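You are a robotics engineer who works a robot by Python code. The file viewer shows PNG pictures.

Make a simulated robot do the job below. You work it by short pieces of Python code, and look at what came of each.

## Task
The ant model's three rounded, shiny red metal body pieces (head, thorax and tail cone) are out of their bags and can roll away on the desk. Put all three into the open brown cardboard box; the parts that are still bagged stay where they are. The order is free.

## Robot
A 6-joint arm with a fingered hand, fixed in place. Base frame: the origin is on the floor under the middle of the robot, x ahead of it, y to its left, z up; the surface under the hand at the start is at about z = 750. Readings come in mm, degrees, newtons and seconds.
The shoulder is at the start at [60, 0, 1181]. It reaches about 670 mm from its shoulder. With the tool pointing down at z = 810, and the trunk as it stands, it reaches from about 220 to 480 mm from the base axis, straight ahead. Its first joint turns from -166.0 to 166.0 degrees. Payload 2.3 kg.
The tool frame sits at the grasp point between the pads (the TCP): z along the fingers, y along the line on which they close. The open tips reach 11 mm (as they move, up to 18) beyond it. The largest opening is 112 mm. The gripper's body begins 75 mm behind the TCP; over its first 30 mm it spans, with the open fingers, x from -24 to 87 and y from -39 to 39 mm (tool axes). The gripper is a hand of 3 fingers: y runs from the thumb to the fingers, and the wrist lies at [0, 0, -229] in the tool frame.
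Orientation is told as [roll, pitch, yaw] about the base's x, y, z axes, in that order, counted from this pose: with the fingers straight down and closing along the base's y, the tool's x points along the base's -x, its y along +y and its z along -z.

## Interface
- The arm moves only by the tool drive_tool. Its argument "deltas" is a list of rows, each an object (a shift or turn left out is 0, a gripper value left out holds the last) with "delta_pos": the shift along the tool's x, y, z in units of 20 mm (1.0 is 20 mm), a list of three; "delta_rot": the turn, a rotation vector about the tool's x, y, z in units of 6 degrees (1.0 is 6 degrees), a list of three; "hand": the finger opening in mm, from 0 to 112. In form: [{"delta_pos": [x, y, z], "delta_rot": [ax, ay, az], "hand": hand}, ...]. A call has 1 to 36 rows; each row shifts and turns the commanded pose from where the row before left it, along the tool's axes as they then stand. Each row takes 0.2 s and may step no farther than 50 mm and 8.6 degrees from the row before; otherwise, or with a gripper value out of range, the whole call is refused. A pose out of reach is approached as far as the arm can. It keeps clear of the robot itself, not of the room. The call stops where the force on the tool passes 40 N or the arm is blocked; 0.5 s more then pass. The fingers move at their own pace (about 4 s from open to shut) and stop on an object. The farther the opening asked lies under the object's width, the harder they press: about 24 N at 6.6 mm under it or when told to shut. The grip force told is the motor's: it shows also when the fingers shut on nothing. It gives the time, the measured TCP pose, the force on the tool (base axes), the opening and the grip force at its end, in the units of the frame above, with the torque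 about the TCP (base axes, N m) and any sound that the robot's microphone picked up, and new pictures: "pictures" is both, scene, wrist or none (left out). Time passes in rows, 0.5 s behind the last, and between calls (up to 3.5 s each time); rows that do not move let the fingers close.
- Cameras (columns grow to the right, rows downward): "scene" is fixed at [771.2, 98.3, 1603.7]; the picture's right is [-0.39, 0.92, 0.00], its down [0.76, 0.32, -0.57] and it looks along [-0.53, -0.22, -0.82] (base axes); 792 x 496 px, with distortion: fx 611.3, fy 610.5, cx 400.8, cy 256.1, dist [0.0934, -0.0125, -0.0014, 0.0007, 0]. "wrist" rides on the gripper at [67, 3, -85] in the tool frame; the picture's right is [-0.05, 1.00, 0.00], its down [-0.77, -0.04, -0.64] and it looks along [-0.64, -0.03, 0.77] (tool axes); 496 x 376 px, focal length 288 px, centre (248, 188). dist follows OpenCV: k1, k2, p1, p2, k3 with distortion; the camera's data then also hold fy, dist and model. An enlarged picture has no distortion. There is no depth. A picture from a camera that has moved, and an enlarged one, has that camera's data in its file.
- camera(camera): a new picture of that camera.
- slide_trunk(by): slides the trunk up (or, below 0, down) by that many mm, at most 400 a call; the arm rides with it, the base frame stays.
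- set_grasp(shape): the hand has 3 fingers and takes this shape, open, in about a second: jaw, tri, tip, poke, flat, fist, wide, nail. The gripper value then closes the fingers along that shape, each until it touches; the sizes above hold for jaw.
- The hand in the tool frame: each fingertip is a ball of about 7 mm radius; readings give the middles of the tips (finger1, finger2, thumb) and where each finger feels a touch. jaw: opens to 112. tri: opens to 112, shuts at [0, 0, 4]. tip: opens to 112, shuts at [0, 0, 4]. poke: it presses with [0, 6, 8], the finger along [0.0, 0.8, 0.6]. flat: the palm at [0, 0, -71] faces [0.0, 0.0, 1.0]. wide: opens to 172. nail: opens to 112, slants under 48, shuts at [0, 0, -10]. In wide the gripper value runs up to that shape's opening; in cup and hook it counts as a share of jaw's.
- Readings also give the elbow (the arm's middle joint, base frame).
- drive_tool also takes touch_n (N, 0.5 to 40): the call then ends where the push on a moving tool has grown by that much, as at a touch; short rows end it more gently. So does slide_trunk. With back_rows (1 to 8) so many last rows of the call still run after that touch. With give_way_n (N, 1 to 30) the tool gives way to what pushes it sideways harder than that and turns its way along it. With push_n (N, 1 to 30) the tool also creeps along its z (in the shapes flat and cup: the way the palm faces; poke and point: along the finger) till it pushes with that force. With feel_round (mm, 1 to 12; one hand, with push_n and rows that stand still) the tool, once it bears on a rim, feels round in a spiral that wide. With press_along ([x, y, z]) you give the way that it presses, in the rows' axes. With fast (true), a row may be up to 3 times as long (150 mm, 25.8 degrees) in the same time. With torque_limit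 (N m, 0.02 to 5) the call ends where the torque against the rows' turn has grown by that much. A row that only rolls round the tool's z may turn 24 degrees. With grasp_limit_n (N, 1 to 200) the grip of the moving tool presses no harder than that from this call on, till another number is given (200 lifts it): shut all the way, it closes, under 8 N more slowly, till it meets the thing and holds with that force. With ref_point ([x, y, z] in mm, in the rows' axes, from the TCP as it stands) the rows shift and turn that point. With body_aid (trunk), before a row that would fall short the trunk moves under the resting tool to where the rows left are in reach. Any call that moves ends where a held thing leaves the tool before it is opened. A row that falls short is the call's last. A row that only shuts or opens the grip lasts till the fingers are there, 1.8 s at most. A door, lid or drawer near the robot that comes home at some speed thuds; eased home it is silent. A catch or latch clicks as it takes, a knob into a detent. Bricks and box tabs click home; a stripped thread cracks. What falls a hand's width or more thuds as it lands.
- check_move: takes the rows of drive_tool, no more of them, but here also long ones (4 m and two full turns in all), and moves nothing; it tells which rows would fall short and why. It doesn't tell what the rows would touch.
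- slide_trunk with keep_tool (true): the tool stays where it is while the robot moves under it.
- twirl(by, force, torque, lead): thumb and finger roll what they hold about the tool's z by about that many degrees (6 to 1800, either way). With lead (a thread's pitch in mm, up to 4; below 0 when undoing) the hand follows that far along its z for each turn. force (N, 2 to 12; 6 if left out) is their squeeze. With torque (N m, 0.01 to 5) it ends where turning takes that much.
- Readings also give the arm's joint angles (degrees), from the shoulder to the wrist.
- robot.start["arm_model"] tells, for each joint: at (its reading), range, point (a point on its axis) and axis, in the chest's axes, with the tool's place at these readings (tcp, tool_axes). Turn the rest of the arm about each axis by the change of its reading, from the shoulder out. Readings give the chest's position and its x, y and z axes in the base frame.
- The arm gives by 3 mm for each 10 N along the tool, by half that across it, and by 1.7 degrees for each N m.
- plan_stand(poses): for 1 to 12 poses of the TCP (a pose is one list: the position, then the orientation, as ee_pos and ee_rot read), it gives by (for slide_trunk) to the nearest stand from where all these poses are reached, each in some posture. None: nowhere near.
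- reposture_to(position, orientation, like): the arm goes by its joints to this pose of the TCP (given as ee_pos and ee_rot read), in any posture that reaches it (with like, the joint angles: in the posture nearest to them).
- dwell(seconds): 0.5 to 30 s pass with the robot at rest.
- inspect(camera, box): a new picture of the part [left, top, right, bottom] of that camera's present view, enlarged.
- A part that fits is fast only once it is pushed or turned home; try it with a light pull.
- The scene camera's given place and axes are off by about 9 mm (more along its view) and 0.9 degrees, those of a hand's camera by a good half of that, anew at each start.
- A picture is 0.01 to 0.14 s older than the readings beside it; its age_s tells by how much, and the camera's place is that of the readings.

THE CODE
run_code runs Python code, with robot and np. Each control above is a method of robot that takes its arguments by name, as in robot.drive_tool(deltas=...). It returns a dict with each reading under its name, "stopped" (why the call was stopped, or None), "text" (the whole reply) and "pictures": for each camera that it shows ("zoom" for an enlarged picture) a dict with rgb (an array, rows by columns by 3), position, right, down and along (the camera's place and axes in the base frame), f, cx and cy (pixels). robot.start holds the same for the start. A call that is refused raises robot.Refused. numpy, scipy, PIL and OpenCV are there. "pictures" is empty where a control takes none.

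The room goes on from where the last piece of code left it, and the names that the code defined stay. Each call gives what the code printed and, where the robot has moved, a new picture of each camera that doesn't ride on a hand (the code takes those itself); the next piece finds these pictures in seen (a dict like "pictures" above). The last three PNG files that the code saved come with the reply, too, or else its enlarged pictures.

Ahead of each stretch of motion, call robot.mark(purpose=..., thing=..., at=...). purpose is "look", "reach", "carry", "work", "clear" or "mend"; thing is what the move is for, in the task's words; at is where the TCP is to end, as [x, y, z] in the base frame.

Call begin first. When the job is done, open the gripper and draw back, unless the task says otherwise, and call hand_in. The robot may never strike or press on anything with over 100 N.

Request:
begin()

```text
The code runs in /workdir/runs/start0.
t: 0.0
ee_pos: [187.6, -239.8, 1063.6]
ee_rot: [0.1, -0.2, 0.1]
wrist_force: [0.0, 0.1, 0.2]
ft_torque: [0.0, 0.01, -0.02]
finger_gap: 112.0
grasp_force: 0.0
shape: jaw
fingertips: [[10.0, 62.1, 4.6], [-10.0, 62.1, 4.6], [-0.1, -63.5, 4.3]]
joint angles: [61.9, 14.4, 0.0, 112.4, -16.7, 62.2, -168.8]
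elbow: [99.1, -73.9, 1394.6]
trunk travel left (down, up): [-536.0, 54.0]
chest position: [-0.8, -0.1, 1180.5]
chest axes: [[1.0, 0.0002, 0.0009], [-0.0002, 1.0, -0.0005], [-0.0009, 0.0005, 1.0]]
at 0 s; pictures: scene
```

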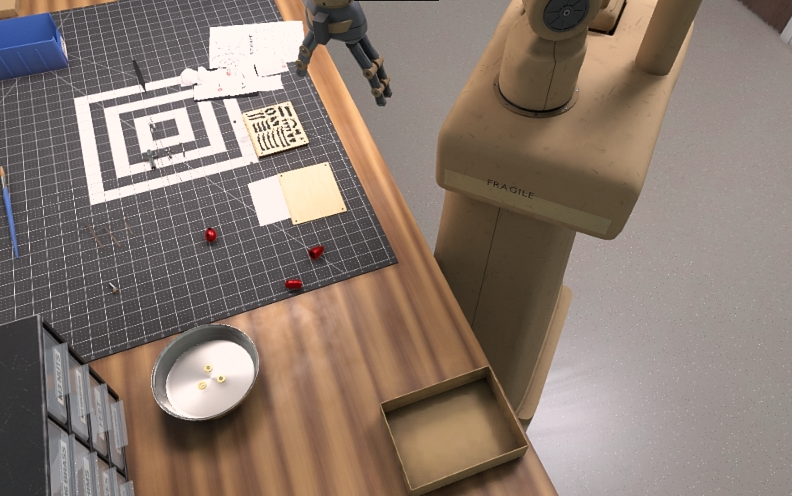

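```python
import numpy as np, cv2
from PIL import Image
print({k:v for k,v in robot.start.items() if k not in('pictures',)})
s=robot.start['pictures']['scene']
print({k:v for k,v in s.items() if k!='rgb'})
z1=robot.inspect(camera='scene',box=[180,200,350,310])
Image.fromarray(z1['pictures']['zoom']['rgb']).save('z1.png')
print({k:v for k,v in z1['pictures']['zoom'].items() if k!='rgb'}, z1['pictures']['zoom']['rgb'].shape)
z2=robot.inspect(camera='scene',box=[60,10,360,200])
Image.fromarray(z2['pictures']['zoom']['rgb']).save('z2.png')
w=robot.camera(camera='wrist')
Image.fromarray(w['pictures']['wrist']['rgb']).save('w.png')
print({k:v for k,v in w['pictures']['wrist'].items() if k!='rgb'})
```

```text
{'stopped': None, 'text': 't: 0.0\nee_pos: [187.6, -239.8, 1063.6]\nee_rot: [0.1, -0.2, 0.1]\nwrist_force: [0.0, 0.1, 0.2]\nft_torque: [0.0, 0.01, -0.02]\nfinger_gap: 112.0\ngrasp_force: 0.0\nshape: jaw\nfingertips: [[10.0, 62.1, 4.6], [-10.0, 62.1, 4.6], [-0.1, -63.5, 4.3]]\njoint angles: [61.9, 14.4, 0.0, 112.4, -16.7, 62.2, -168.8]\nelbow: [99.1, -73.9, 1394.6]\ntrunk travel left (down, up): [-536.0, 54.0]\nchest position: [-0.8, -0.1, 1180.5]\nchest axes: [[1.0, 0.0002, 0.0009], [-0.0002, 1.0, -0.0005], [-0.0009, 0.0005, 1.0]]', 't': 0.0, 'ee_pos': [187.6, -239.8, 1063.6], 'ee_rot': [0.1, -0.2, 0.1], 'wrist_force': [0.0, 0.1, 0.2], 'ft_torque': [0.0, 0.01, -0.02], 'finger_gap': 112.0, 'grasp_force': 0.0, 'shape': 'jaw', 'fingertips': [[10.0, 62.1, 4.6], [-10.0, 62.1, 4.6], [-0.1, -63.5, 4.3]], 'joint angles': [61.9, 14.4, 0.0, 112.4, -16.7, 62.2, -168.8], 'elbow': [99.1, -73.9, 1394.6], 'trunk travel left (down, up)': [-536.0, 54.0], 'chest position': [-0.8, -0.1, 1180.5], 'chest axes': [[1.0, 0.0002, 0.0009], [-0.0002, 1.0, -0.0005], [-0.0009, 0.0005, 1.0]], 'arm_model':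 {'at': [61.95, 14.41, 0.0, 112.39, -16.74, 62.23, -168.84], 'range': [[-164.0, 164.0], [-84.0, 118.0], [0.0, 0.0], [2.0, 147.0], [-164.0, 164.0], [-164.0, 164.0], [-172.0, 172.0]], 'point': [[60.9, -0.5, -141.2], [61.1, -0.5, 0.0], [69.2, -15.6, 66.5], [101.7, -76.5, 214.1], [135.6, -140.1, 197.6], [189.6, -241.6, 111.5], [189.6, -241.6, 41.5]], 'axis': [[-0.0009, 0.0005, -1.0], [0.8825, 0.4702, -0.0006], [0.0, 0.0, 0.0], [0.8825, 0.4702, -0.0006], [0.376, -0.7064, -0.5997], [0.8495, 0.1686, -0.5], [0.0001, 0.0003, -1.0]], 'slides': [False, False, False, False, False, False, False], 'tcp': [189.6, -241.5, -117.3], 'tool_axes': [[-1.0, -0.001, -0.0001], [-0.001, 1.0, 0.0003], [0.0001, 0.0003, -1.0]]}}
{'position': array([ 771.2,   98.3, 1603.7]), 'right': array([-0.3905,  0.9206,  0.    ]), 'down': array([ 0.755 ,  0.3202, -0.5723]), 'along': array([-0.5268, -0.2234, -0.8201]), 'f': 611.3, 'cx': 400.8, 'cy': 256.1, 'fy': 610.5, 'dist': array([ 0.0934, -0.0125, -0.0014,  0.0007,  0.    ]), 'model': 'radial', 'age_s': 0.046}
{'position': array([ 771.2,   98.3, 1603.7]), 'right': array([-0.3905,  0.9206,  0.    ]), 'down': array([ 0.755 ,  0.3202, -0.5723]), 'along': array([-0.5268, -0.2234, -0.8201]), 'f': 2768.6, 'cx': 1005.3, 'cy': 253.8, 'age_s': 0.046} (498, 792, 3)
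{'position': array([ 121.4, -236.2, 1150.1]), 'right': array([4.59e-02, 9.99e-01, 1.00e-04]), 'down': array([ 0.7705, -0.0354,  0.6365]), 'along': array([ 0.6359, -0.0292, -0.7713]), 'f': 287.6, 'cx': 248.0, 'cy': 188.0, 'age_s': 0.029}
at 0 s; pictures: z1.png, z2.png, w.png
```

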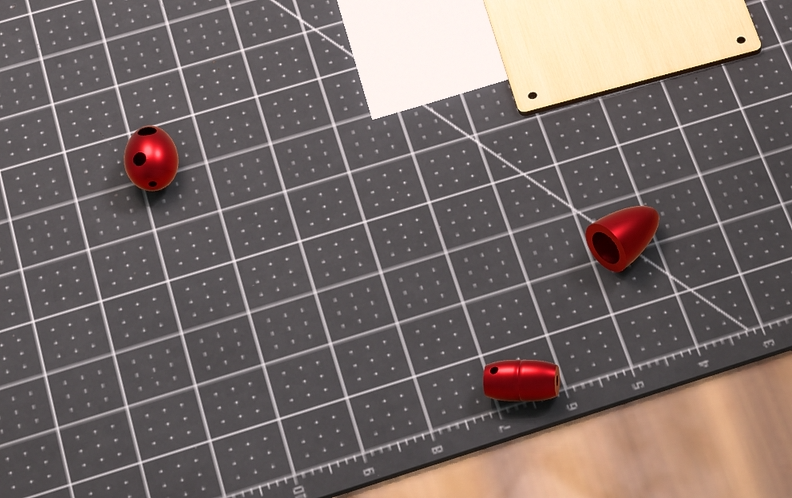

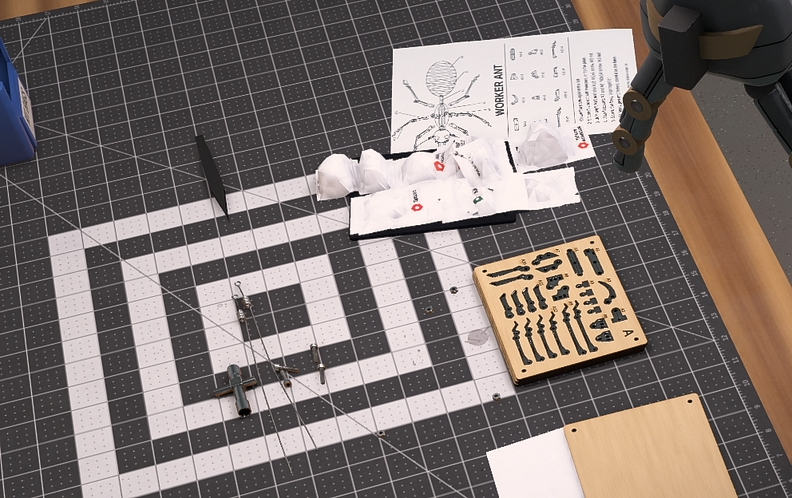

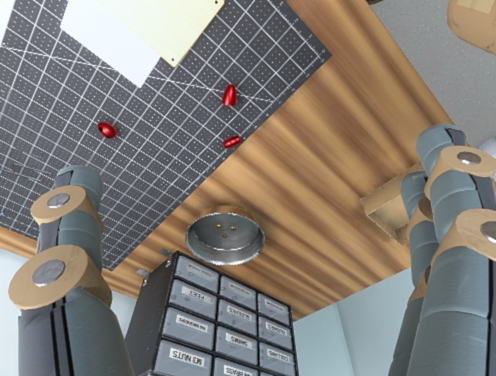

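```python
def ray(p,u,v):
    if 'dist' in p and p.get('dist') is not None:
        K=np.array([[p['f'],0,p['cx']],[0,p.get('fy',p['f']),p['cy']],[0,0,1]])
        x,y=cv2.undistortPoints(np.array([[[u,v]]],float),K,np.array(p['dist']))[0,0]
    else:
        x=(u-p['cx'])/p['f']; y=(v-p['cy'])/p['f']
    d=np.array(p['along'])+x*np.array(p['right'])+y*np.array(p['down'])
    return np.array(p['position'],float), d/np.linalg.norm(d)
def onz(p,u,v,z):
    o,d=ray(p,u,v); return o+d*(z-o[2])/d[2]
def proj(p,P):
    q=np.asarray(P,float)-p['position']
    x=q@p['right']/(q@p['along']); y=q@p['down']/(q@p['along'])
    if p.get('dist') is not None:
        k1,k2,p1,p2,k3=p['dist']; r2=x*x+y*y; c=1+k1*r2+k2*r2**2
        x,y=x*c+2*p1*x*y+p2*(r2+2*x*x), y*c+p1*(r2+2*y*y)+2*p2*x*y
    return np.stack([p['cx']+p['f']*x,p['cy']+p.get('fy',p['f'])*y],-1)
def tri(rs):
    A=np.zeros((3,3));b=np.zeros(3)
    for o,d in rs:
        M=np.eye(3)-np.outer(d,d);A+=M;b+=M@o
    P=np.linalg.solve(A,b)
    return P,[round(float(np.linalg.norm(np.cross(P-o,d))),1) for o,d in rs]
def redmask(rgb):
    r,g,b=[rgb[...,i].astype(float) for i in range(3)]
    return ((r>1.9*g)&(r>1.7*b)&(r>35)).astype(np.uint8)
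def blobs(p,minA=20):
    m=redmask(p['rgb'])
    m=cv2.morphologyEx(m,cv2.MORPH_CLOSE,np.ones((3,3),np.uint8))
    cs,_=cv2.findContours(m,cv2.RETR_EXTERNAL,cv2.CHAIN_APPROX_NONE)
    out=[]
    for c in cs:
        if cv2.contourArea(c)<minA: continue
        h=cv2.convexHull(c); M=cv2.moments(h)
        out.append((M['m10']/M['m00'],M['m01']/M['m00'],M['m00'],h[:,0]))
    return sorted(out,key=lambda t:-t[2])
def zoom(cam,box): return robot.inspect(camera=cam,box=[int(b) for b in box])['pictures']['zoom']
S={};W={}
for n,(u,v),(a,b) in [('head',(211,235),(107,130)),('tail',(316,252),(229,96)),('thorax',(293,284),(232,142))]:
    S[n]=zoom('scene',[u-40,v-25,u+40,v+25]); W[n]=zoom('wrist',[a-33,b-25,a+33,b+25])
    bs=blobs(S[n])[0]; bw=blobs(W[n])[0]
    print(n,bs[:3],bw[:3],S[n]['rgb'].shape,W[n]['rgb'].shape,S[n]['f'],W[n]['f'])
    print(tri([ray(S[n],*bs[:2]),ray(W[n],*bw[:2])]), onz(S[n],*bs[:2],760),onz(W[n],*bw[:2],760))
Image.fromarray(np.vstack([S[n]['rgb'][80:420] for n in S])).save('a.png')
Image.fromarray(np.hstack([W[n]['rgb'] for n in S])).save('b.png')
Bz=zoom('scene',[350,350,570,496]);Image.fromarray(Bz['rgb']).save('c.png')
```

```text
head (389.365386354534, 249.0958102399132, 12900.5) (247.31630380675415, 189.2094762765595, 12723.0) (498, 792, 3) (376, 496, 3) 6111.6 2161.2
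(array([ 316.81802178, -451.0396034 ,  763.81881588]), [4.5, 4.5]) [ 315.72537285 -448.18514171  760.        ] [ 320.2333421  -458.36070712  760.        ]
tail (393.78494415391566, 251.9161447909269, 15489.0) (254.2030760335357, 187.40314541775078, 14412.5) (498, 792, 3) (376, 496, 3) 6079.8 2161.2
(array([ 276.6705014 , -268.21589248,  757.49285107]), [0.6, 0.6]) [ 278.00357576 -266.48619625  760.        ] [ 275.93921086 -268.60721617  760.        ]
thorax (400.5691636793673, 250.17289379996797, 13529.5) (245.94628220678499, 188.35641562833092, 9069.0) (498, 792, 3) (376, 496, 3) 6091.9 2161.2
(array([ 348.86412151, -271.10594576,  760.18897765]), [0.9, 0.9]) [ 348.62136179 -270.26081655  760.        ] [ 349.37188145 -271.97169992  760.        ]
at 0 s; pictures: a.png, b.png, c.png
```

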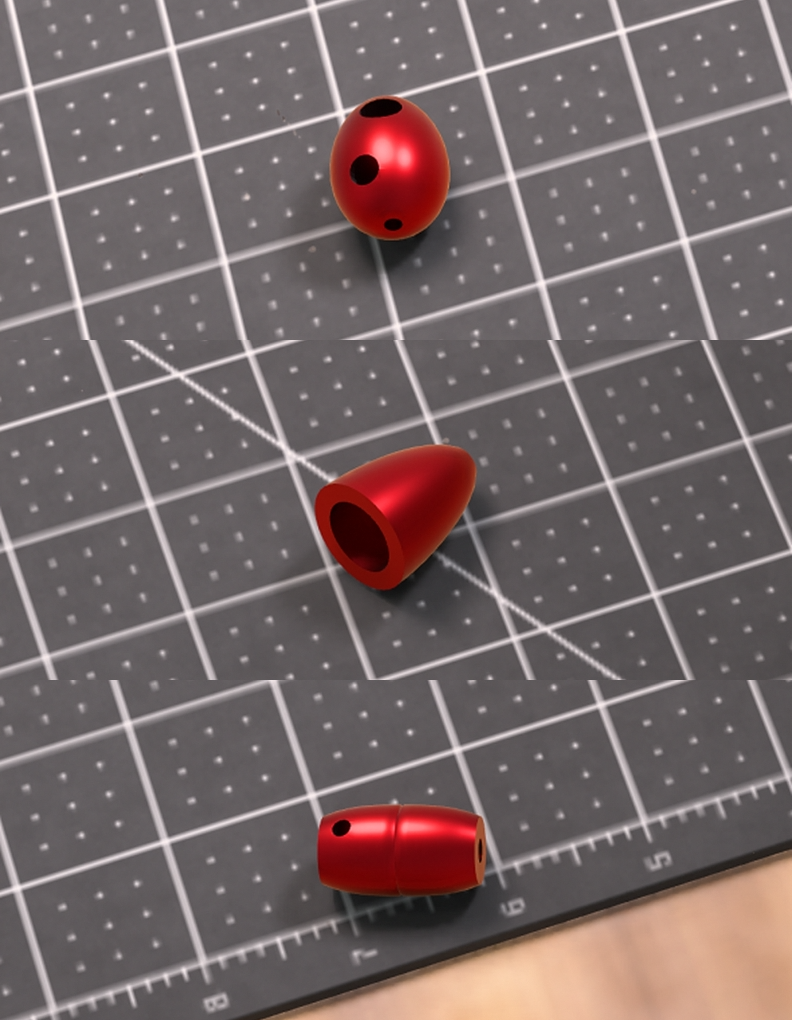

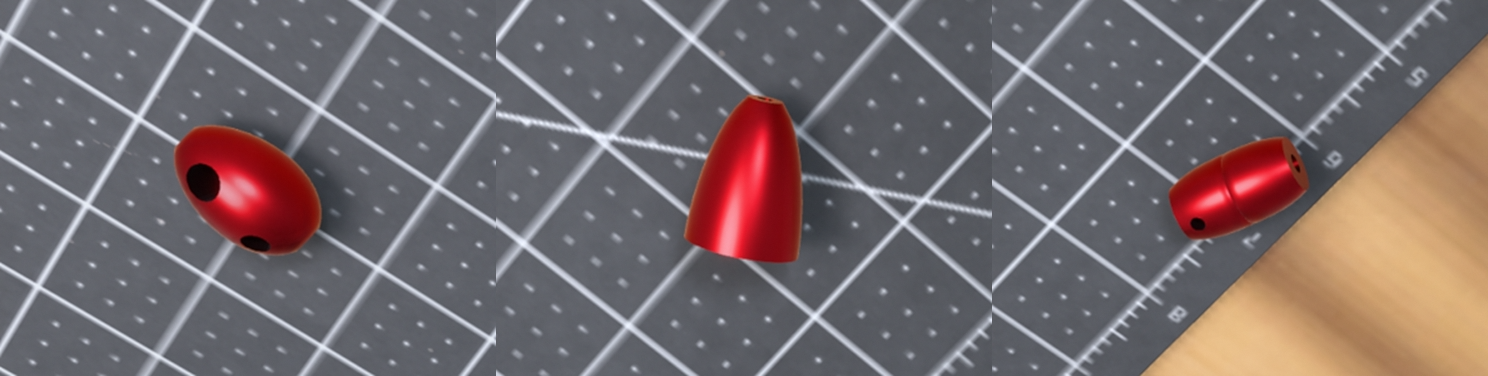

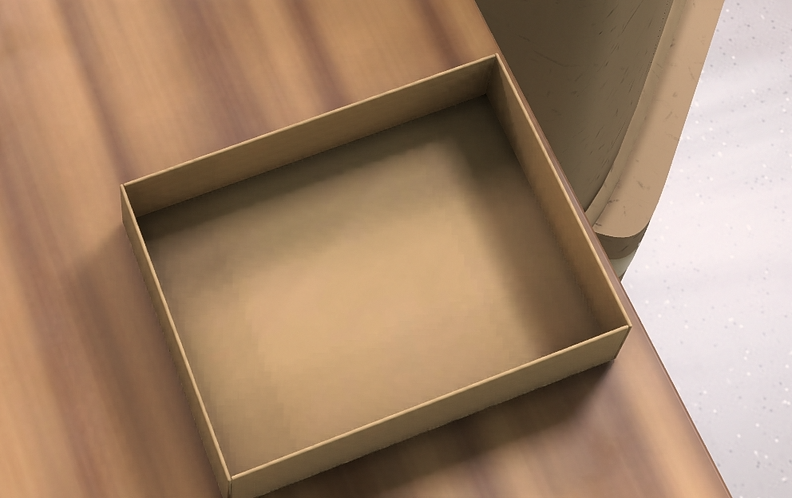

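```python
sc=robot.camera(camera='scene')['pictures']['scene']; w0=robot.camera(camera='wrist')['pictures']['wrist']
for z in (780,785,790):
    print(z,[onz(Bz,u,v,z).round(0) for u,v in [(122,185),(497,55),(630,326),(230,478)]])
print([onz(Bz,u,v,751).round(0) for u,v in [(488,94),(615,360),(124,224)]])
def topdown(p,z,x0,x1,y0,y1,s=1.0):
    xs=np.arange(x1,x0,-s); ys=np.arange(y1,y0,-s)
    X,Y=np.meshgrid(xs,ys,indexing='ij')
    P=np.stack([X,Y,np.full_like(X,z)],-1).astype(float)
    uv=proj(p,P).astype(np.float32)
    return cv2.remap(p['rgb'],uv[...,0],uv[...,1],cv2.INTER_LINEAR)
a=topdown(sc,752,0,750,-700,300);b=topdown(w0,752,0,750,-700,300)
for im in (a,b):
    for x in range(0,750,100):
        cv2.line(im,(0,750-x),(1000,750-x),(0,255,0),1);cv2.putText(im,str(x),(2,748-x),0,0.5,(0,255,0))
    for y in range(-700,300,100):
        cv2.line(im,(300-y,0),(300-y,750),(0,255,0),1);cv2.putText(im,str(y),(302-y,12),0,0.5,(0,255,0))
Image.fromarray(a).save('a.png');Image.fromarray(b).save('b.png')
ims=[]
for n,c in [('head',(318,-453)),('tail',(277,-268)),('thorax',(349,-271))]:
    ims.append(np.vstack([topdown(q[n],760,c[0]-30,c[0]+30,c[1]-30,c[1]+30,0.15) for q in (S,W)]))
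Image.fromarray(np.hstack(ims)).save('c.png')
```

```text
780 [array([485., -55., 780.]), array([371.,  68., 780.]), array([460., 152., 780.]), array([574.,  30., 780.])]
785 [array([487., -54., 785.]), array([374.,  68., 785.]), array([462., 152., 785.]), array([576.,  30., 785.])]
790 [array([489., -53., 790.]), array([376.,  68., 790.]), array([464., 151., 790.]), array([577.,  31., 790.])]
[array([376.,  69., 751.]), array([465., 152., 751.]), array([490., -52., 751.])]
at 0 s; pictures: a.png, b.png, c.png
```

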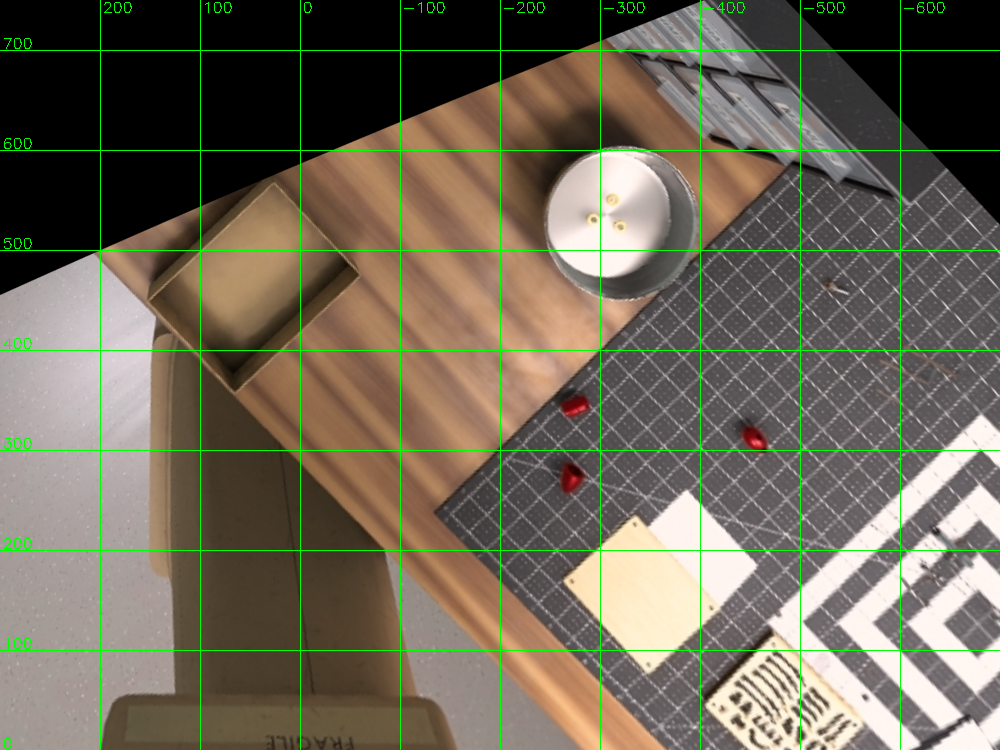

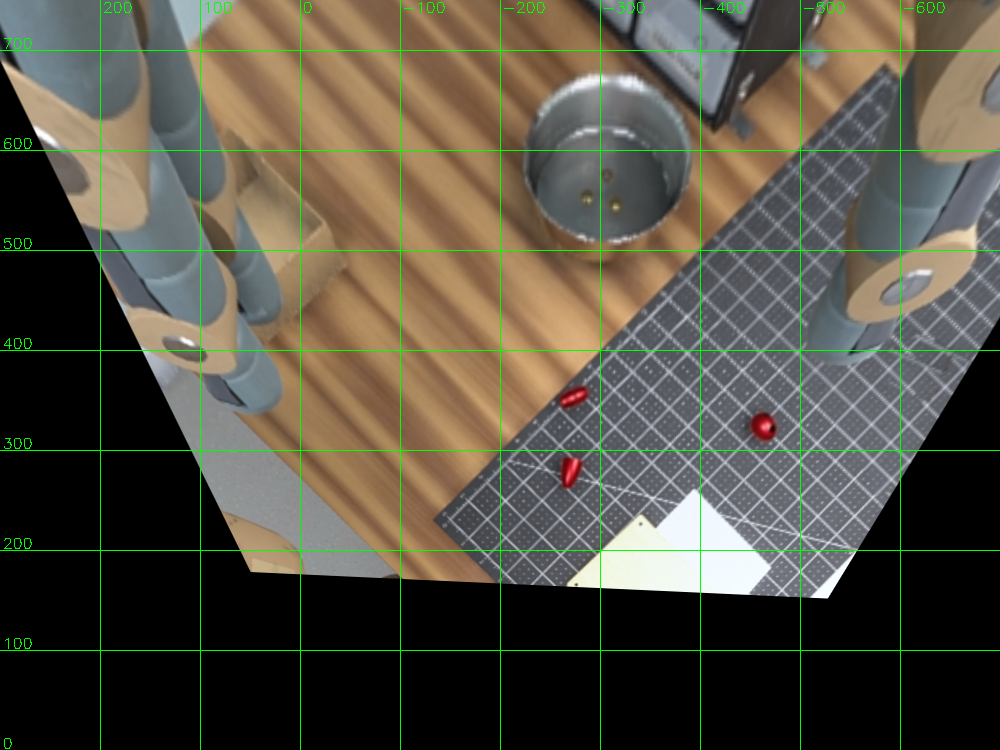

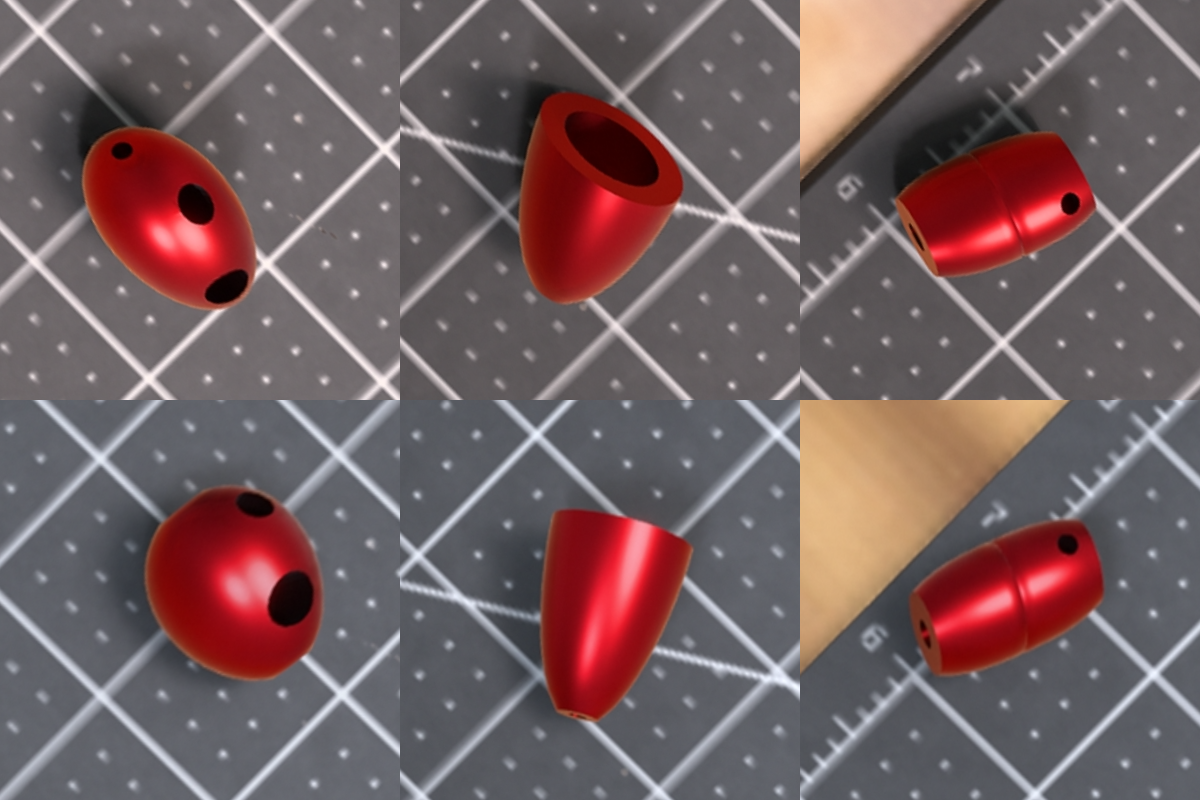

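```python
poses=[[277,-268,765,0,0,-12.5],[277,-268,860,0,0,-12.5],[349,-271,765,0,0,-66],[317,-451,765,0,0,-140],[317,-451,860,0,0,-140],
       [500,20,765,0,0,-47],[450,75,765,0,0,-47],[476,49,860,0,0,-100],[476,49,765,0,0,-100],[325,-465,760,0,0,-140]]
print(robot.plan_stand(poses=poses)['text'])
for p in poses: print(p,robot.plan_stand(poses=[p])['text'])
for z in (900,950,1000,1040): print(z,[onz(sc,u,v,z).round(0) for u,v in [(537,90),(440,187),(612,240),(442,140),(637,190)]])
zz=zoom('scene',[270,0,450,115]);Image.fromarray(zz['rgb']).save('a.png')
zz=zoom('scene',[380,0,792,420]);Image.fromarray(zz['rgb']).save('b.png')
```

```text
by: None
[277, -268, 765, 0, 0, -12.5] by: -100.0
[277, -268, 860, 0, 0, -12.5] by: 0.0
[349, -271, 765, 0, 0, -66] by: -200.0
[317, -451, 765, 0, 0, -140] by: None
[317, -451, 860, 0, 0, -140] by: None
[500, 20, 765, 0, 0, -47] by: None
[450, 75, 765, 0, 0, -47] by: -200.0
[476, 49, 860, 0, 0, -100] by: -100.0
[476, 49, 765, 0, 0, -100] by: -200.0
[325, -465, 760, 0, 0, -140] by: None
900 [array([-90., -15., 900.]), array([178., -89., 900.]), array([177., 171., 900.]), array([  83., -121.,  900.]), array([ 71., 184., 900.])]
950 [array([-29.,  -7., 950.]), array([220., -75., 950.]), array([219., 165., 950.]), array([ 132., -106.,  950.]), array([120., 178., 950.])]
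1000 [array([  32.,    2., 1000.]), array([ 262.,  -62., 1000.]), array([ 262.,  160., 1000.]), array([ 181.,  -90., 1000.]), array([ 170.,  172., 1000.])]
1040 [array([  81.,    8., 1040.]), array([ 296.,  -51., 1040.]), array([ 295.,  156., 1040.]), array([ 220.,  -78., 1040.]), array([ 210.,  167., 1040.])]
at 0 s; pictures: scene, a.png, b.png
```

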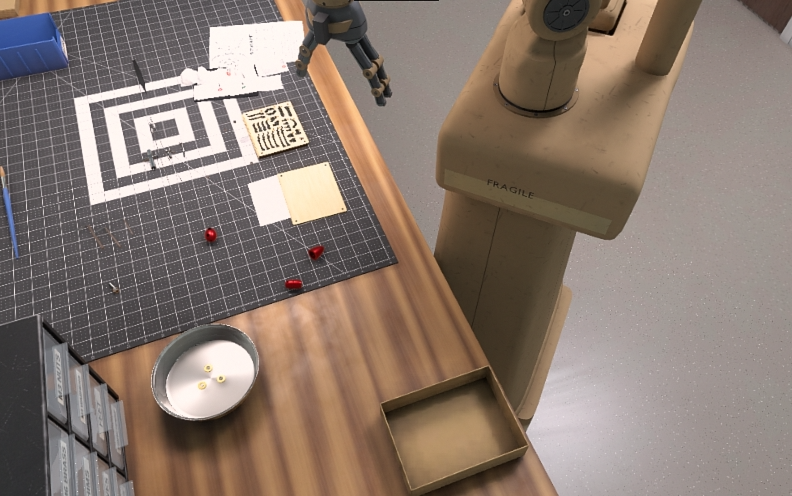

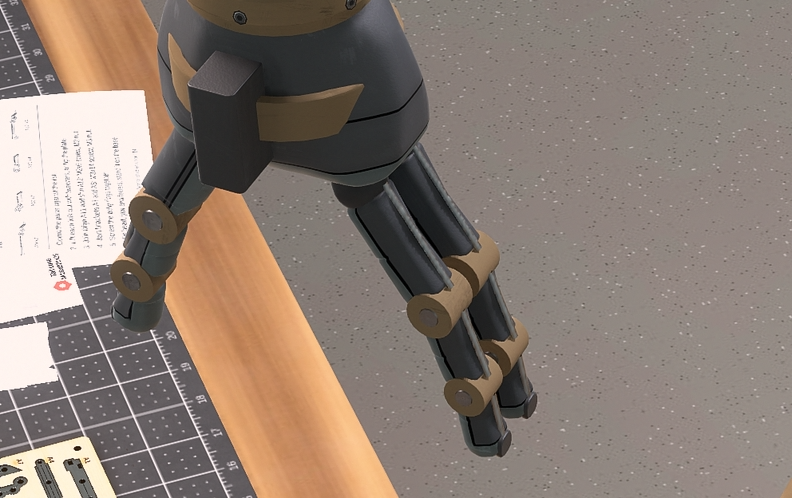

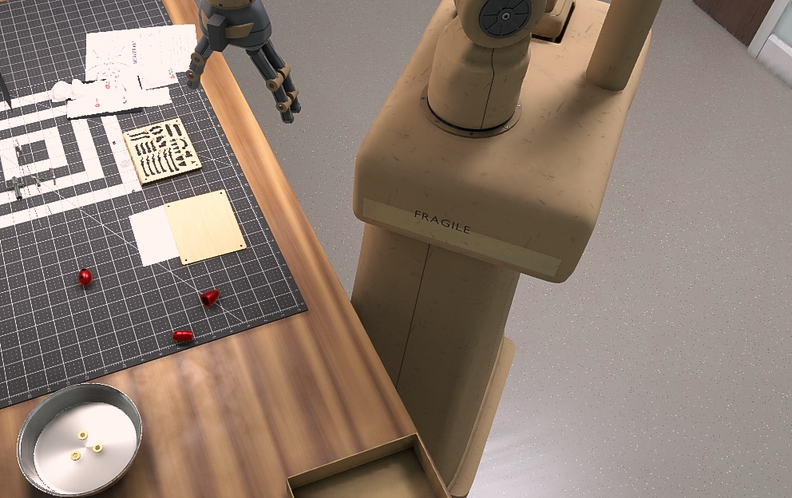

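```python
from scipy.spatial.transform import Rotation as Ro, Slerp
from scipy.optimize import least_squares
am=robot.start['arm_model']
at=np.array(am['at']);rng=np.array(am['range']);pts=np.array(am['point']);axs=np.array(am['axis'])
R0=np.diag([-1.,1,-1])
def Rof(rpy): return Ro.from_euler('xyz',rpy,degrees=True).as_matrix()@R0
def rpy(R): return Ro.from_matrix(R@R0).as_euler('xyz',degrees=True)
idx=[0,1,3,4,5,6]
def fk(q,cz,allp=False):
    p=np.array(am['tcp']);R=np.array(am['tool_axes']).T
    P=pts.copy()
    for i in reversed(idx):
        M=Ro.from_rotvec(axs[i]/np.linalg.norm(axs[i])*np.radians(q[i]-at[i])).as_matrix()
        p=pts[i]+M@(p-pts[i]);R=M@R
        P[i+1:]=pts[i]+(P[i+1:]-pts[i])@M.T
    c=np.array([-0.8,-0.1,cz])
    return (p+c,R,P+c) if allp else (p+c,R)
def ik(p,R,cz,q0):
    def full(x):
        q=np.zeros(7);q[idx]=x;return q
    def f(x):
        pp,RR=fk(full(x),cz)
        return np.r_[pp-p,Ro.from_matrix(RR@R.T).as_rotvec()*300]
    r=least_squares(f,np.clip(np.array(q0)[idx],rng[idx,0]+.1,rng[idx,1]-.1),bounds=(rng[idx,0],rng[idx,1]))
    return full(r.x),np.linalg.norm(r.fun)
def Rg(yaw,lean=0,leandir=0):
    # fingers lean toward direction leandir (deg, base) by lean deg
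    a=np.radians(leandir); ax=np.array([np.sin(a),-np.cos(a),0])
    return Ro.from_rotvec(ax*np.radians(lean)).as_matrix()@Rof([0,0,yaw])
print(Rg(0,20,0)[:,2])
np.set_printoptions(suppress=True,precision=1,linewidth=150)
for cz in (1080,1050,1030,980):
    print('cz',cz)
    for n,p,yaw,lean,ld,j7 in [('tail',[277,-268,765],-12.5,0,0,-140),('thor',[349,-271,765],-66,0,0,-80)]+[('head',[318,-455,765],-140,l,-50,-20) for l in (0,5,10,15,20)]+[('headup',[318,-455,830],-140,l,-50,-20) for l in (10,15,20)]+[('box',[476,49,765],-47,l,7,-50) for l in (0,10)]:
        q,e=ik(np.array(p,float),Rg(yaw,lean,ld),cz,[np.degrees(np.arctan2(-p[1],p[0]-60)),60,0,60,-16,62,j7])
        print(n,lean,q,round(e,1))
```

```text
[ 0.34202014  0.         -0.93969262]
cz 1080
tail 0 [  51.    61.2    0.    89.6   -8.6   33.8 -137.1] 0.0
thor 0 [ 43.1  71.5   0.   64.2 -13.6  51.6 -80.7] 0.0
head 0 [ 60.4  92.7   0.   15.6 -21.1  75.5 -31.6] 68.5
head 5 [ 60.8  93.2   0.   15.6 -18.6  71.  -30.9] 53.5
head 10 [ 61.3  93.8   0.   15.6 -15.8  66.4 -30.3] 38.8
head 15 [ 61.7  94.5   0.   15.6 -12.9  61.6 -30.1] 24.5
head 20 [ 62.2  95.4   0.   15.6  -9.5  56.5 -30.1] 10.6
headup 10 [ 61.3  85.9   0.   15.6 -19.5  76.9 -33.5] 32.0
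headup 15 [ 61.7  86.4   0.   15.6 -16.6  72.3 -33. ] 17.0
headup 20 [ 62.3  87.    0.   15.6 -13.6  67.6 -32.7] 2.3
box 0 [ -6.8  79.    0.   47.  -17.1  63.1 -53.3] 0.0
box 10 [ -6.8  68.3   0.   73.1  -8.4  33.1 -44.7] 0.0
cz 1050
tail 0 [  51.    55.2    0.    92.1   -9.7   37.8 -138.2] 0.0
thor 0 [ 43.1  65.7   0.   67.4 -14.5  54.6 -81.6] 0.0
head 0 [ 60.4  89.2   0.   15.6 -22.8  80.2 -33.3] 65.0
head 5 [ 60.8  89.6   0.   15.6 -20.2  75.8 -32.4] 49.8
head 10 [ 61.3  90.1   0.   15.6 -17.5  71.3 -31.8] 34.8
head 15 [ 61.7  90.8   0.   15.6 -14.6  66.6 -31.4] 20.1
head 20 [ 62.2  91.6   0.   15.6 -11.4  61.7 -31.3] 5.8
headup 10 [ 61.3  82.2   0.   15.6 -21.2  81.5 -35. ] 31.4
headup 15 [ 61.7  82.6   0.   15.6 -18.4  77.1 -34.4] 16.2
headup 20 [ 62.3  83.2   0.   15.6 -15.4  72.5 -33.9] 1.2
box 0 [ -6.8  72.9   0.   51.5 -17.7  65.1 -53.9] 0.0
box 10 [ -6.8  62.5   0.   76.1  -9.3  36.4 -45.6] 0.0
cz 1030
tail 0 [  51.    51.5    0.    93.2  -10.5   40.9 -139.1] 0.0
thor 0 [ 43.1  62.2   0.   68.7 -15.2  57.2 -82.4] 0.0
head 0 [ 60.4  86.9   0.   15.6 -23.9  83.3 -34.4] 63.4
head 5 [ 60.8  87.2   0.   15.6 -21.3  78.9 -33.5] 48.1
head 10 [ 61.3  87.7   0.   15.6 -18.6  74.5 -32.8] 33.0
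head 15 [ 61.7  88.3   0.   15.6 -15.8  69.9 -32.3] 18.1
head 20 [ 62.2  89.    0.   15.6 -12.6  65.1 -32.1] 3.5
headup 10 [ 61.3  79.8   0.   15.6 -22.3  84.5 -36.1] 31.8
headup 15 [ 61.8  80.1   0.   15.6 -19.5  80.1 -35.3] 16.5
headup 20 [ 62.3  80.6   0.   15.6 -16.6  75.6 -34.8] 1.4
box 0 [ -6.8  69.3   0.   53.3 -18.4  67.3 -54.6] 0.0
box 10 [ -6.8  58.9   0.   77.4 -10.   39.  -46.3] 0.0
cz 980
tail 0 [  51.    42.9    0.    93.9  -13.2   50.3 -141.7] 0.0
thor 0 [ 43.1  54.6   0.   69.6 -17.8  65.4 -84.9] 0.0
head 0 [ 60.4  81.1   0.   15.6 -26.8  90.7 -37.3] 62.4
head 5 [ 60.8  81.3   0.   15.6 -24.2  86.5 -36.2] 46.8
head 10 [ 61.3  81.6   0.   15.6 -21.5  82.2 -35.3] 31.4
head 15 [ 61.8  82.    0.   15.6 -18.7  77.8 -34.6] 16.2
head 20 [ 62.3  82.5   0.   15.6 -15.7  73.3 -34.1] 1.2
headup 10 [ 61.3  73.7   0.   15.6 -25.2  91.5 -38.6] 35.8
headup 15 [ 61.8  73.9   0.   15.6 -22.3  87.3 -37.7] 20.3
headup 20 [ 62.3  74.2   0.   15.6 -19.4  83.  -36.9] 5.0
box 0 [ -6.8  62.    0.   54.4 -21.   75.  -57.2] 0.0
box 10 [ -6.8  50.9   0.   78.4 -12.3  47.3 -48.6] 0.0
at 0 s; pictures: none, as the robot has not moved
```

```python
st=robot.start
def pose(r): return np.array(r['ee_pos'],float),Rof(r['ee_rot'])
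def overlay(p,r,extra=()):
    im=p['rgb'].copy();P,R=pose(r)
    for t in list(r['fingertips']):
        c=P+R@np.array(t); d=c-p['position'];D=np.linalg.norm(d);d/=D
        a=np.cross(d,[0,0,1.]);a/=np.linalg.norm(a);b=np.cross(d,a)
        th=np.linspace(0,2*np.pi,40)
        uv=proj(p,c+7*(np.outer(np.cos(th),a)+np.outer(np.sin(th),b)))
        cv2.polylines(im,[uv.round().astype(np.int32)],True,(0,255,0),1)
    for c in extra:
        u=proj(p,c).round().astype(int);cv2.drawMarker(im,(int(u[0]),int(u[1])),(255,255,0),0,12,1)
    return im
za=zoom('wrist',[10,140,142,240]);zb=zoom('wrist',[364,110,496,210])
Image.fromarray(np.hstack([overlay(za,st),overlay(zb,st)])).save('a.png')
zz=zoom('scene',[280,30,410,112]);Image.fromarray(overlay(zz,st)).save('b.png')
for cz in (1050,1030):
  for l in (20,24,28,32):
    for p in ([318,-455,765],[305,-438,810]):
        q,e=ik(np.array(p,float),Rg(-50,l,-50),cz,[60,60,0,60,-16,62,-120]);print(cz,l,p,q,round(e,1))
for l in (22,25,28,32):
    print(l,robot.plan_stand(poses=[[318,-455,765,*rpy(Rg(-50,l,-50))]])['text'])
```

```text
1050 20 [318, -455, 765] [  62.2   91.6    0.    15.6  -11.4   61.7 -121.3] 5.8
1050 20 [305, -438, 810] [  62.7   69.8    0.    49.1   -6.2   48.6 -119.6] 0.0
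1050 24 [318, -455, 765] [  62.7   83.2    0.    34.9   -3.4   45.  -119.8] 0.0
1050 24 [305, -438, 810] [  63.2   65.5    0.    59.9    0.9   36.5 -120.3] 0.0
1050 28 [318, -455, 765] [  63.1   77.7    0.    49.     6.    30.8 -121.9] 0.0
1050 28 [305, -438, 810] [  63.7   62.7    0.    68.3   10.3   26.1 -124.4] 0.0
1050 32 [318, -455, 765] [  63.5   74.8    0.    58.1   19.8   20.  -130.4] 0.0
1050 32 [305, -438, 810] [  64.2   60.8    0.    75.1   26.4   17.1 -136.2] 0.0
1030 20 [318, -455, 765] [  62.3   89.     0.    15.6  -12.6   65.1 -122.1] 3.6
1030 20 [305, -438, 810] [  62.7   66.8    0.    49.7   -7.3   51.4 -120. ] 0.0
1030 24 [318, -455, 765] [  62.7   78.6    0.    39.1   -3.6   45.5 -119.8] 0.0
1030 24 [305, -438, 810] [  63.2   62.4    0.    60.6   -0.5   39.3 -120.3] 0.0
1030 28 [318, -455, 765] [  63.1   73.6    0.    52.     5.2   32.  -121.6] 0.0
1030 28 [305, -438, 810] [  63.7   59.5    0.    69.1    8.1   28.8 -123.4] 0.0
1030 32 [318, -455, 765] [  63.6   70.8    0.    60.8   17.8   21.4 -129. ] 0.0
1030 32 [305, -438, 810] [  64.2   57.4    0.    76.1   21.6   19.6 -132.6] 0.0
22 by: None
25 by: None
28 by: -200.0
32 by: -200.0
at 0 s; pictures: scene, a.png, b.png
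```

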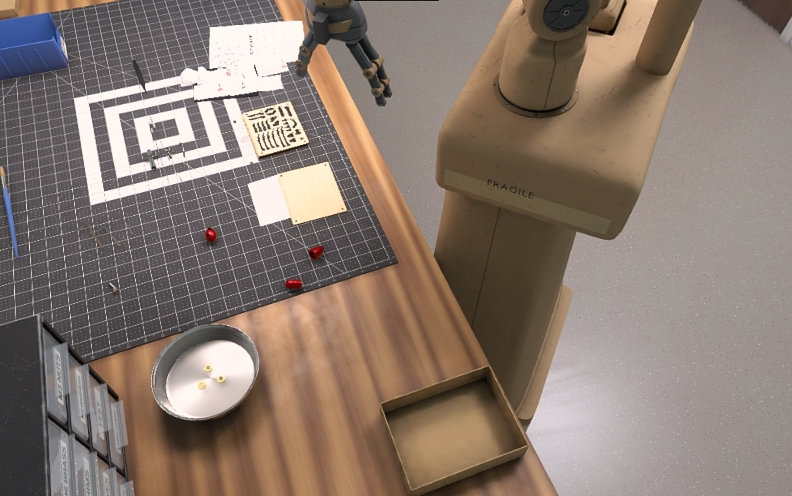

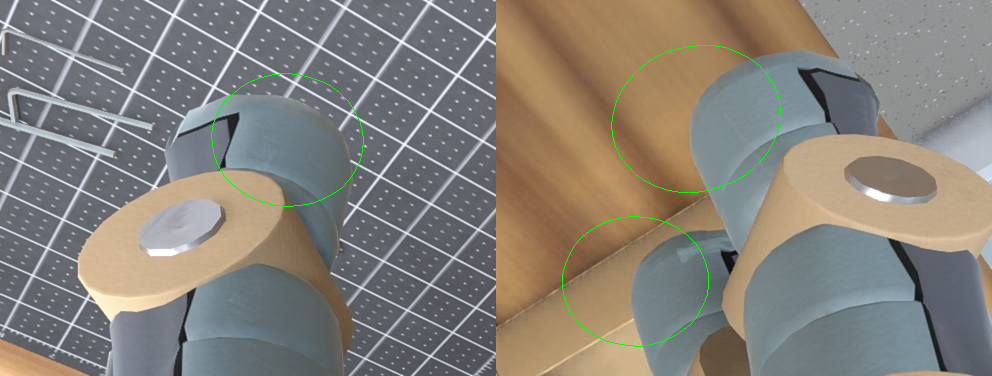

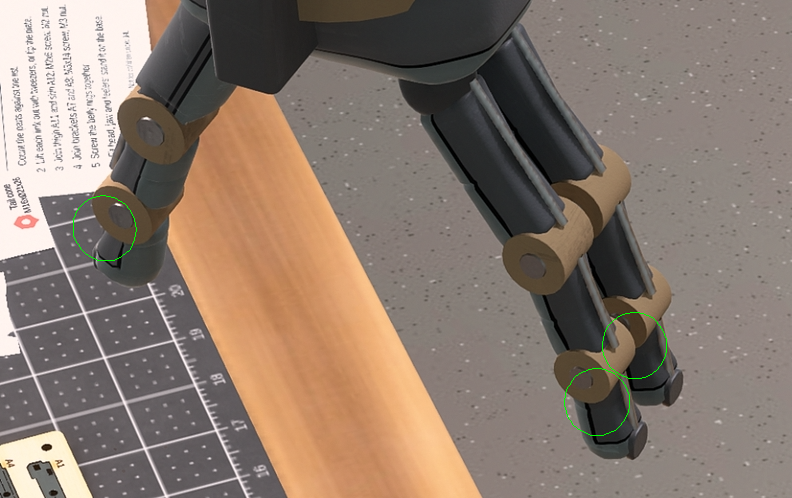

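```python
from scipy.interpolate import CubicSpline
def bez(ctrl,n=400):
    c=np.array(ctrl,float);t=np.linspace(0,1,n)[:,None,None]
    c=np.broadcast_to(c,(n,)+c.shape)
    while c.shape[1]>1: c=c[:,:-1]*(1-t)+c[:,1:]*t
    return c[:,0]
def plan(P0,Ra,ctrl,Rb,vmax=40,wmax=7.5,rot=(0,1),nmin=2):
    C=bez([P0]+list(ctrl));s=np.r_[0,np.cumsum(np.linalg.norm(np.diff(C,axis=0),axis=1))];L=s[-1]
    sl=Slerp([0,1],Ro.from_matrix([Ra,Rb]))
    for n in range(nmin,60):
        v=np.minimum(1,np.minimum(np.arange(n)+.6,np.arange(n)[::-1]+.6)/3.0);u=np.cumsum(v)/v.sum()
        Ps=np.stack([np.interp(u*L,s,C[:,i]) for i in range(3)],1)
        Rs=sl(np.clip((u-rot[0])/(rot[1]-rot[0]),0,1)).as_matrix()
        dp=np.linalg.norm(np.diff(np.vstack([P0,Ps]),axis=0),axis=1).max()
        A=np.concatenate([[Ra],Rs]);dr=max(np.degrees(Ro.from_matrix(A[i].T@A[i+1]).magnitude()) for i in range(n))
        if dp<=vmax and dr<=wmax: break
    return list(zip(Ps,Rs))
def torows(P,R,seq,hand=None):
    rows=[]
    for i,(p,r_) in enumerate(seq):
        d={'delta_pos':(R.T@(p-P)/20).tolist(),'delta_rot':(np.degrees(Ro.from_matrix(R.T@r_).as_rotvec())/6).tolist()}
        h=hand[i] if isinstance(hand,(list,np.ndarray)) else hand
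        if h is not None: d['hand']=float(h)
        rows.append(d);P,R=p,r_
    return rows
views=[(w0,st)]
def snap(r):
    p=robot.camera(camera='wrist')['pictures']['wrist'];views.append((p,r));return p
def wz(p,P,h=33):
    u,v=proj(p,P);u=np.clip(u,h,496-h);v=np.clip(v,h*.76,376-h*.76)
    return zoom('wrist',[u-h,v-h*.758,u+h,v+h*.758])
robot.mark(purpose='reach',thing='tail cone',at=[277,-268,808])
r=robot.slide_trunk(by=-140);print(r['text'])
w1=snap(r);r1=r
est={'tail':np.array([277,-268,760.]),'thorax':np.array([349,-271,760.]),'head':np.array([318,-453,761.])}
W1={n:wz(w1,est[n]) for n in est}
if r['stopped'] is None:
    P,R=pose(r)
    seq=plan(P,R,[[270,-266,890],[277,-268,808]],Rg(-12.5),vmax=22)
    rows=torows(P,R,seq,44)
    print(len(rows),robot.check_move(deltas=rows)['text'])
    r=robot.drive_tool(deltas=rows);print(r['text'])
    w2=snap(r);r2=r
    Image.fromarray(np.hstack([overlay(w1,r1,est.values()),overlay(w2,r,est.values())])).save('a.png')
```

```text
t: 2.2
ee_pos: [188.4, -239.2, 924.3]
ee_rot: [0.0, -0.3, 0.1]
wrist_force: [0.0, 0.8, 0.0]
ft_torque: [0.0, 0.01, 0.03]
finger_gap: 112.0
grasp_force: 0.0
shape: jaw
fingertips: [[10.0, 62.1, 4.6], [-10.0, 62.1, 4.6], [-0.1, -63.5, 4.3]]
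joint angles: [62.0, 14.4, 0.0, 112.3, -16.7, 62.2, -168.9]
elbow: [102.1, -74.1, 1256.8]
trunk travel left (down, up): [-396.0, 194.0]
chest position: [-0.8, -0.1, 1040.1]
chest axes: [[1.0, 0.0, 0.0009], [0.0, 1.0, -0.0004], [-0.0009, 0.0004, 1.0]]
10 every row is in reach
fingertips at the last pose, as now bent (base frame): [[280.0, -207.0, 802.0], [300.0, -212.0, 802.0], [263.0, -331.0, 803.0]]
t: 4.7
ee_pos: [276.5, -270.3, 805.5]
ee_rot: [0.1, 0.1, -12.6]
wrist_force: [0.4, 0.0, 0.6]
ft_torque: [0.0, 0.01, 0.0]
finger_gap: 44.0
grasp_force: 0.0
shape: jaw
fingertips: [[9.3, 28.5, 4.1], [-9.1, 28.2, 4.2], [0.0, -28.6, 4.2]]
joint angles: [51.3, 46.7, 0.0, 92.9, -12.2, 47.3, -141.2]
elbow: [176.5, -144.9, 1174.3]
joints allow a turn about the tool's z of: [310.0, -30.0]
trunk travel left (down, up): [-396.0, 194.0]
chest position: [-0.5, -0.3, 1040.1]
chest axes: [[1.0, 0.0, 0.0006], [0.0, 1.0, -0.0002], [-0.0006, 0.0002, 1.0]]
at 5 s; pictures: scene, a.png
```

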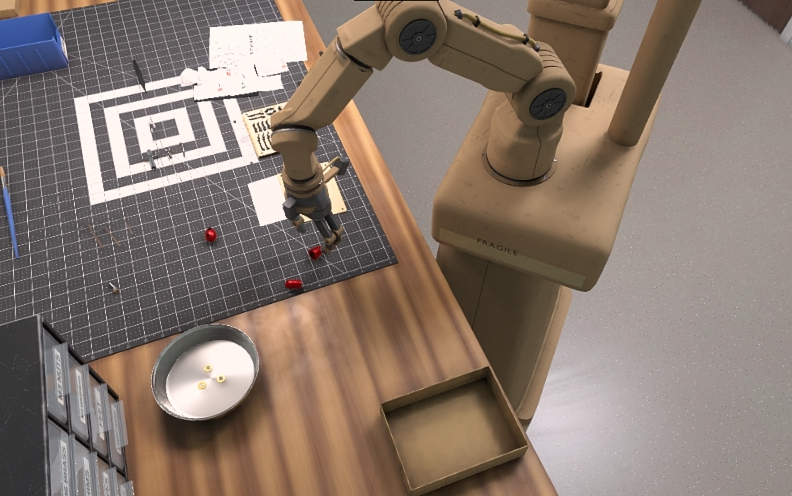

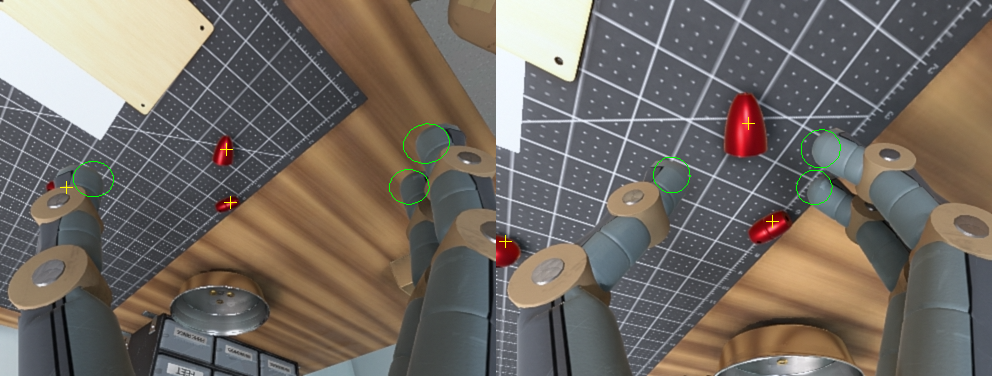

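```python
G=25.4
a0=np.radians(-44.5)
MR=Ro.from_euler('z',a0).as_matrix();MO=np.array([342.5,-295.1,752.])
def tomat(p):
    q=dict(p);q['position']=MR.T@(p['position']-MO)
    for k in('right','down','along'):q[k]=MR.T@p[k]
    return q
def setpose(p,x,Rb):
    q=dict(p);R=Ro.from_rotvec(x[3:]).as_matrix()@Rb;q['position']=x[:3].copy();q['right'],q['down'],q['along']=R.T;return q
def gridfit(q,search=(9,4,2.5),maxd=330,verbose=True):
    g=q['rgb'].min(2).astype(np.float32);H,Wd=g.shape
    for sr in search:
        s=0.25;T=int(6/s);N=T+int(sr/s)
        t=np.arange(-T,T+1)*s;l=np.exp(-t**2/2/0.7**2);tpl=np.maximum(l[:,None],l[None,:]).astype(np.float32)
        o=np.arange(-N,N+1)*s;X,Y=np.meshgrid(o,o,indexing='ij');A=[];B=[]
        for i in range(-6,18):
            for j in range(-18,1):
                c=np.array([i*G,j*G,0.])
                d=c-q['position']
                if d@q['along']<20 or np.linalg.norm(d)>max(maxd,1.35*q['position'][2]) or np.linalg.norm(d)>3.2*q['position'][2]:continue
                u=proj(q,c)
                if not(12<u[0]<Wd-12 and 12<u[1]<H-12):continue
                uv=proj(q,np.stack([X+c[0],Y+c[1],0*X],-1)).astype(np.float32)-.5
                im=cv2.remap(g,uv[...,0],uv[...,1],cv2.INTER_CUBIC,borderMode=cv2.BORDER_REPLICATE)
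                m=cv2.matchTemplate(im,tpl,cv2.TM_CCOEFF_NORMED);k=np.unravel_index(m.argmax(),m.shape)
                if m[k]<0.68 or min(k)==0 or max(k)==m.shape[0]-1:continue
                f=lambda a,b,c_:0.5*(a-c_)/(a-2*b+c_)
                e=np.array([k[0]+f(m[k[0]-1,k[1]],m[k],m[k[0]+1,k[1]]),k[1]+f(m[k[0],k[1]-1],m[k],m[k[0],k[1]+1])])-(N-T)
                A.append(c);B.append(proj(q,c+np.r_[e*s,0]))
        A=np.array(A);B=np.array(B)
        Rb=Ro.from_matrix(np.stack([q['right'],q['down'],q['along']],1)).as_matrix()
        res=least_squares(lambda x:(proj(setpose(q,x,Rb),A)-B).ravel(),np.r_[q['position'],0,0,0],loss='cauchy',f_scale=1.0,x_scale=[1,1,1,.003,.003,.003])
        q=setpose(q,res.x,Rb)
    if verbose:print('pts',len(A),'med res',np.median(np.abs(res.fun)).round(2))
    return q
def Rc(p):return Ro.from_matrix(np.stack([p['right'],p['down'],p['along']],1)).as_matrix()
def matin(p,q):
    R=Rc(p)@Rc(q).T;return p['position']-R@q['position'],R
def withpose(z,q):
    z=dict(z)
    for k in('position','right','down','along'):z[k]=q[k]
    return z
np.set_printoptions(precision=2)
w2=robot.camera(camera='wrist');print(w2['text']);w2=w2['pictures']['wrist']
Q=[]
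for p in (w0,w1,w2,sc):
    q=gridfit(tomat(p));Q.append(q);o,R=matin(p,q)
    print(p['position'],q['position'],'mat origin',o,Ro.from_matrix(R).as_euler('xyz',degrees=True))
print([np.linalg.norm(a['position']-w0['position'])/np.linalg.norm(b['position']-Q[0]['position']) for a,b in((w1,Q[1]),(w2,Q[2]))])
W2={n:wz(w2,est[n],50) for n in est}
for n in est:
    rs=[];rb=[]
    for Z,q in zip((W,W1,W2,S),Q):
        if n=='head' and (Z is W1 or Z is W2):continue
        b=blobs(Z[n])[0];rs.append(ray(withpose(Z[n],q),b[0]+.5,b[1]+.5))
    print(n,tri(rs))
Image.fromarray(overlay(zoom('wrist',[140,70,370,244]),r2)).save('a.png')
```

```text
taken
pts 84 med res 0.05
[ 121.4 -236.2 1150.1] [-196.05 -113.45  388.87] mat origin [ 338.1  -293.93  759.92] [ -0.4    0.16 -44.51]
pts 33 med res 0.06
[ 121.6 -238.2 1009.8] [-195.73 -113.36  249.43] mat origin [ 339.46 -295.63  759.57] [ -0.37   0.02 -44.51]
pts 39 med res 0.07
[ 212.2 -253.   892.6] [-121.2   -60.53  131.88] mat origin [ 340.18 -295.21  760.  ] [ -0.38   0.15 -44.52]
pts 120 med res 0.07
[ 771.2   98.3 1603.7] [ 24.2  598.5  860.74] mat origin [ 333.64 -299.06  737.51] [  0.52  -0.16 -45.64]
[np.float64(1.00629403459355), np.float64(1.0025712662545454)]
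tail (array([-64.38, -27.15,   8.09]), [0.6, 0.4, 0.3, 0.8])
thorax (array([-10.87,  21.22,   7.39]), [0.1, 0.0, 0.2, 0.2])
head (array([  95.36, -129.23,    8.78]), [0.1, 0.1])
at 5 s; pictures: a.png
```

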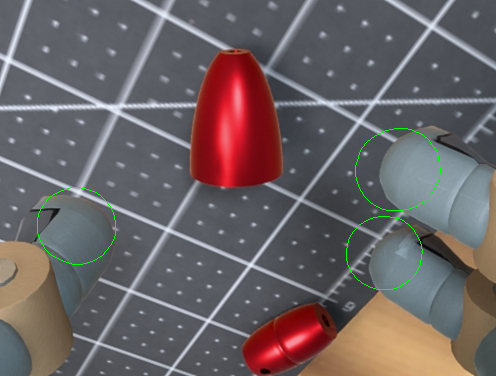

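```python
zt=zoom('wrist',[130,130,240,213]);zf=zoom('wrist',[270,122,385,209])
Image.fromarray(cv2.resize(zt['rgb'],None,fx=2,fy=2,interpolation=cv2.INTER_CUBIC)).save('a.png')
Image.fromarray(cv2.resize(zf['rgb'],None,fx=2,fy=2,interpolation=cv2.INTER_CUBIC)).save('b.png')
zs=zoom('scene',[260,195,380,270]);Image.fromarray(zs['rgb']).save('c.png')
```

```text
at 5 s; pictures: a.png, b.png, c.png
```

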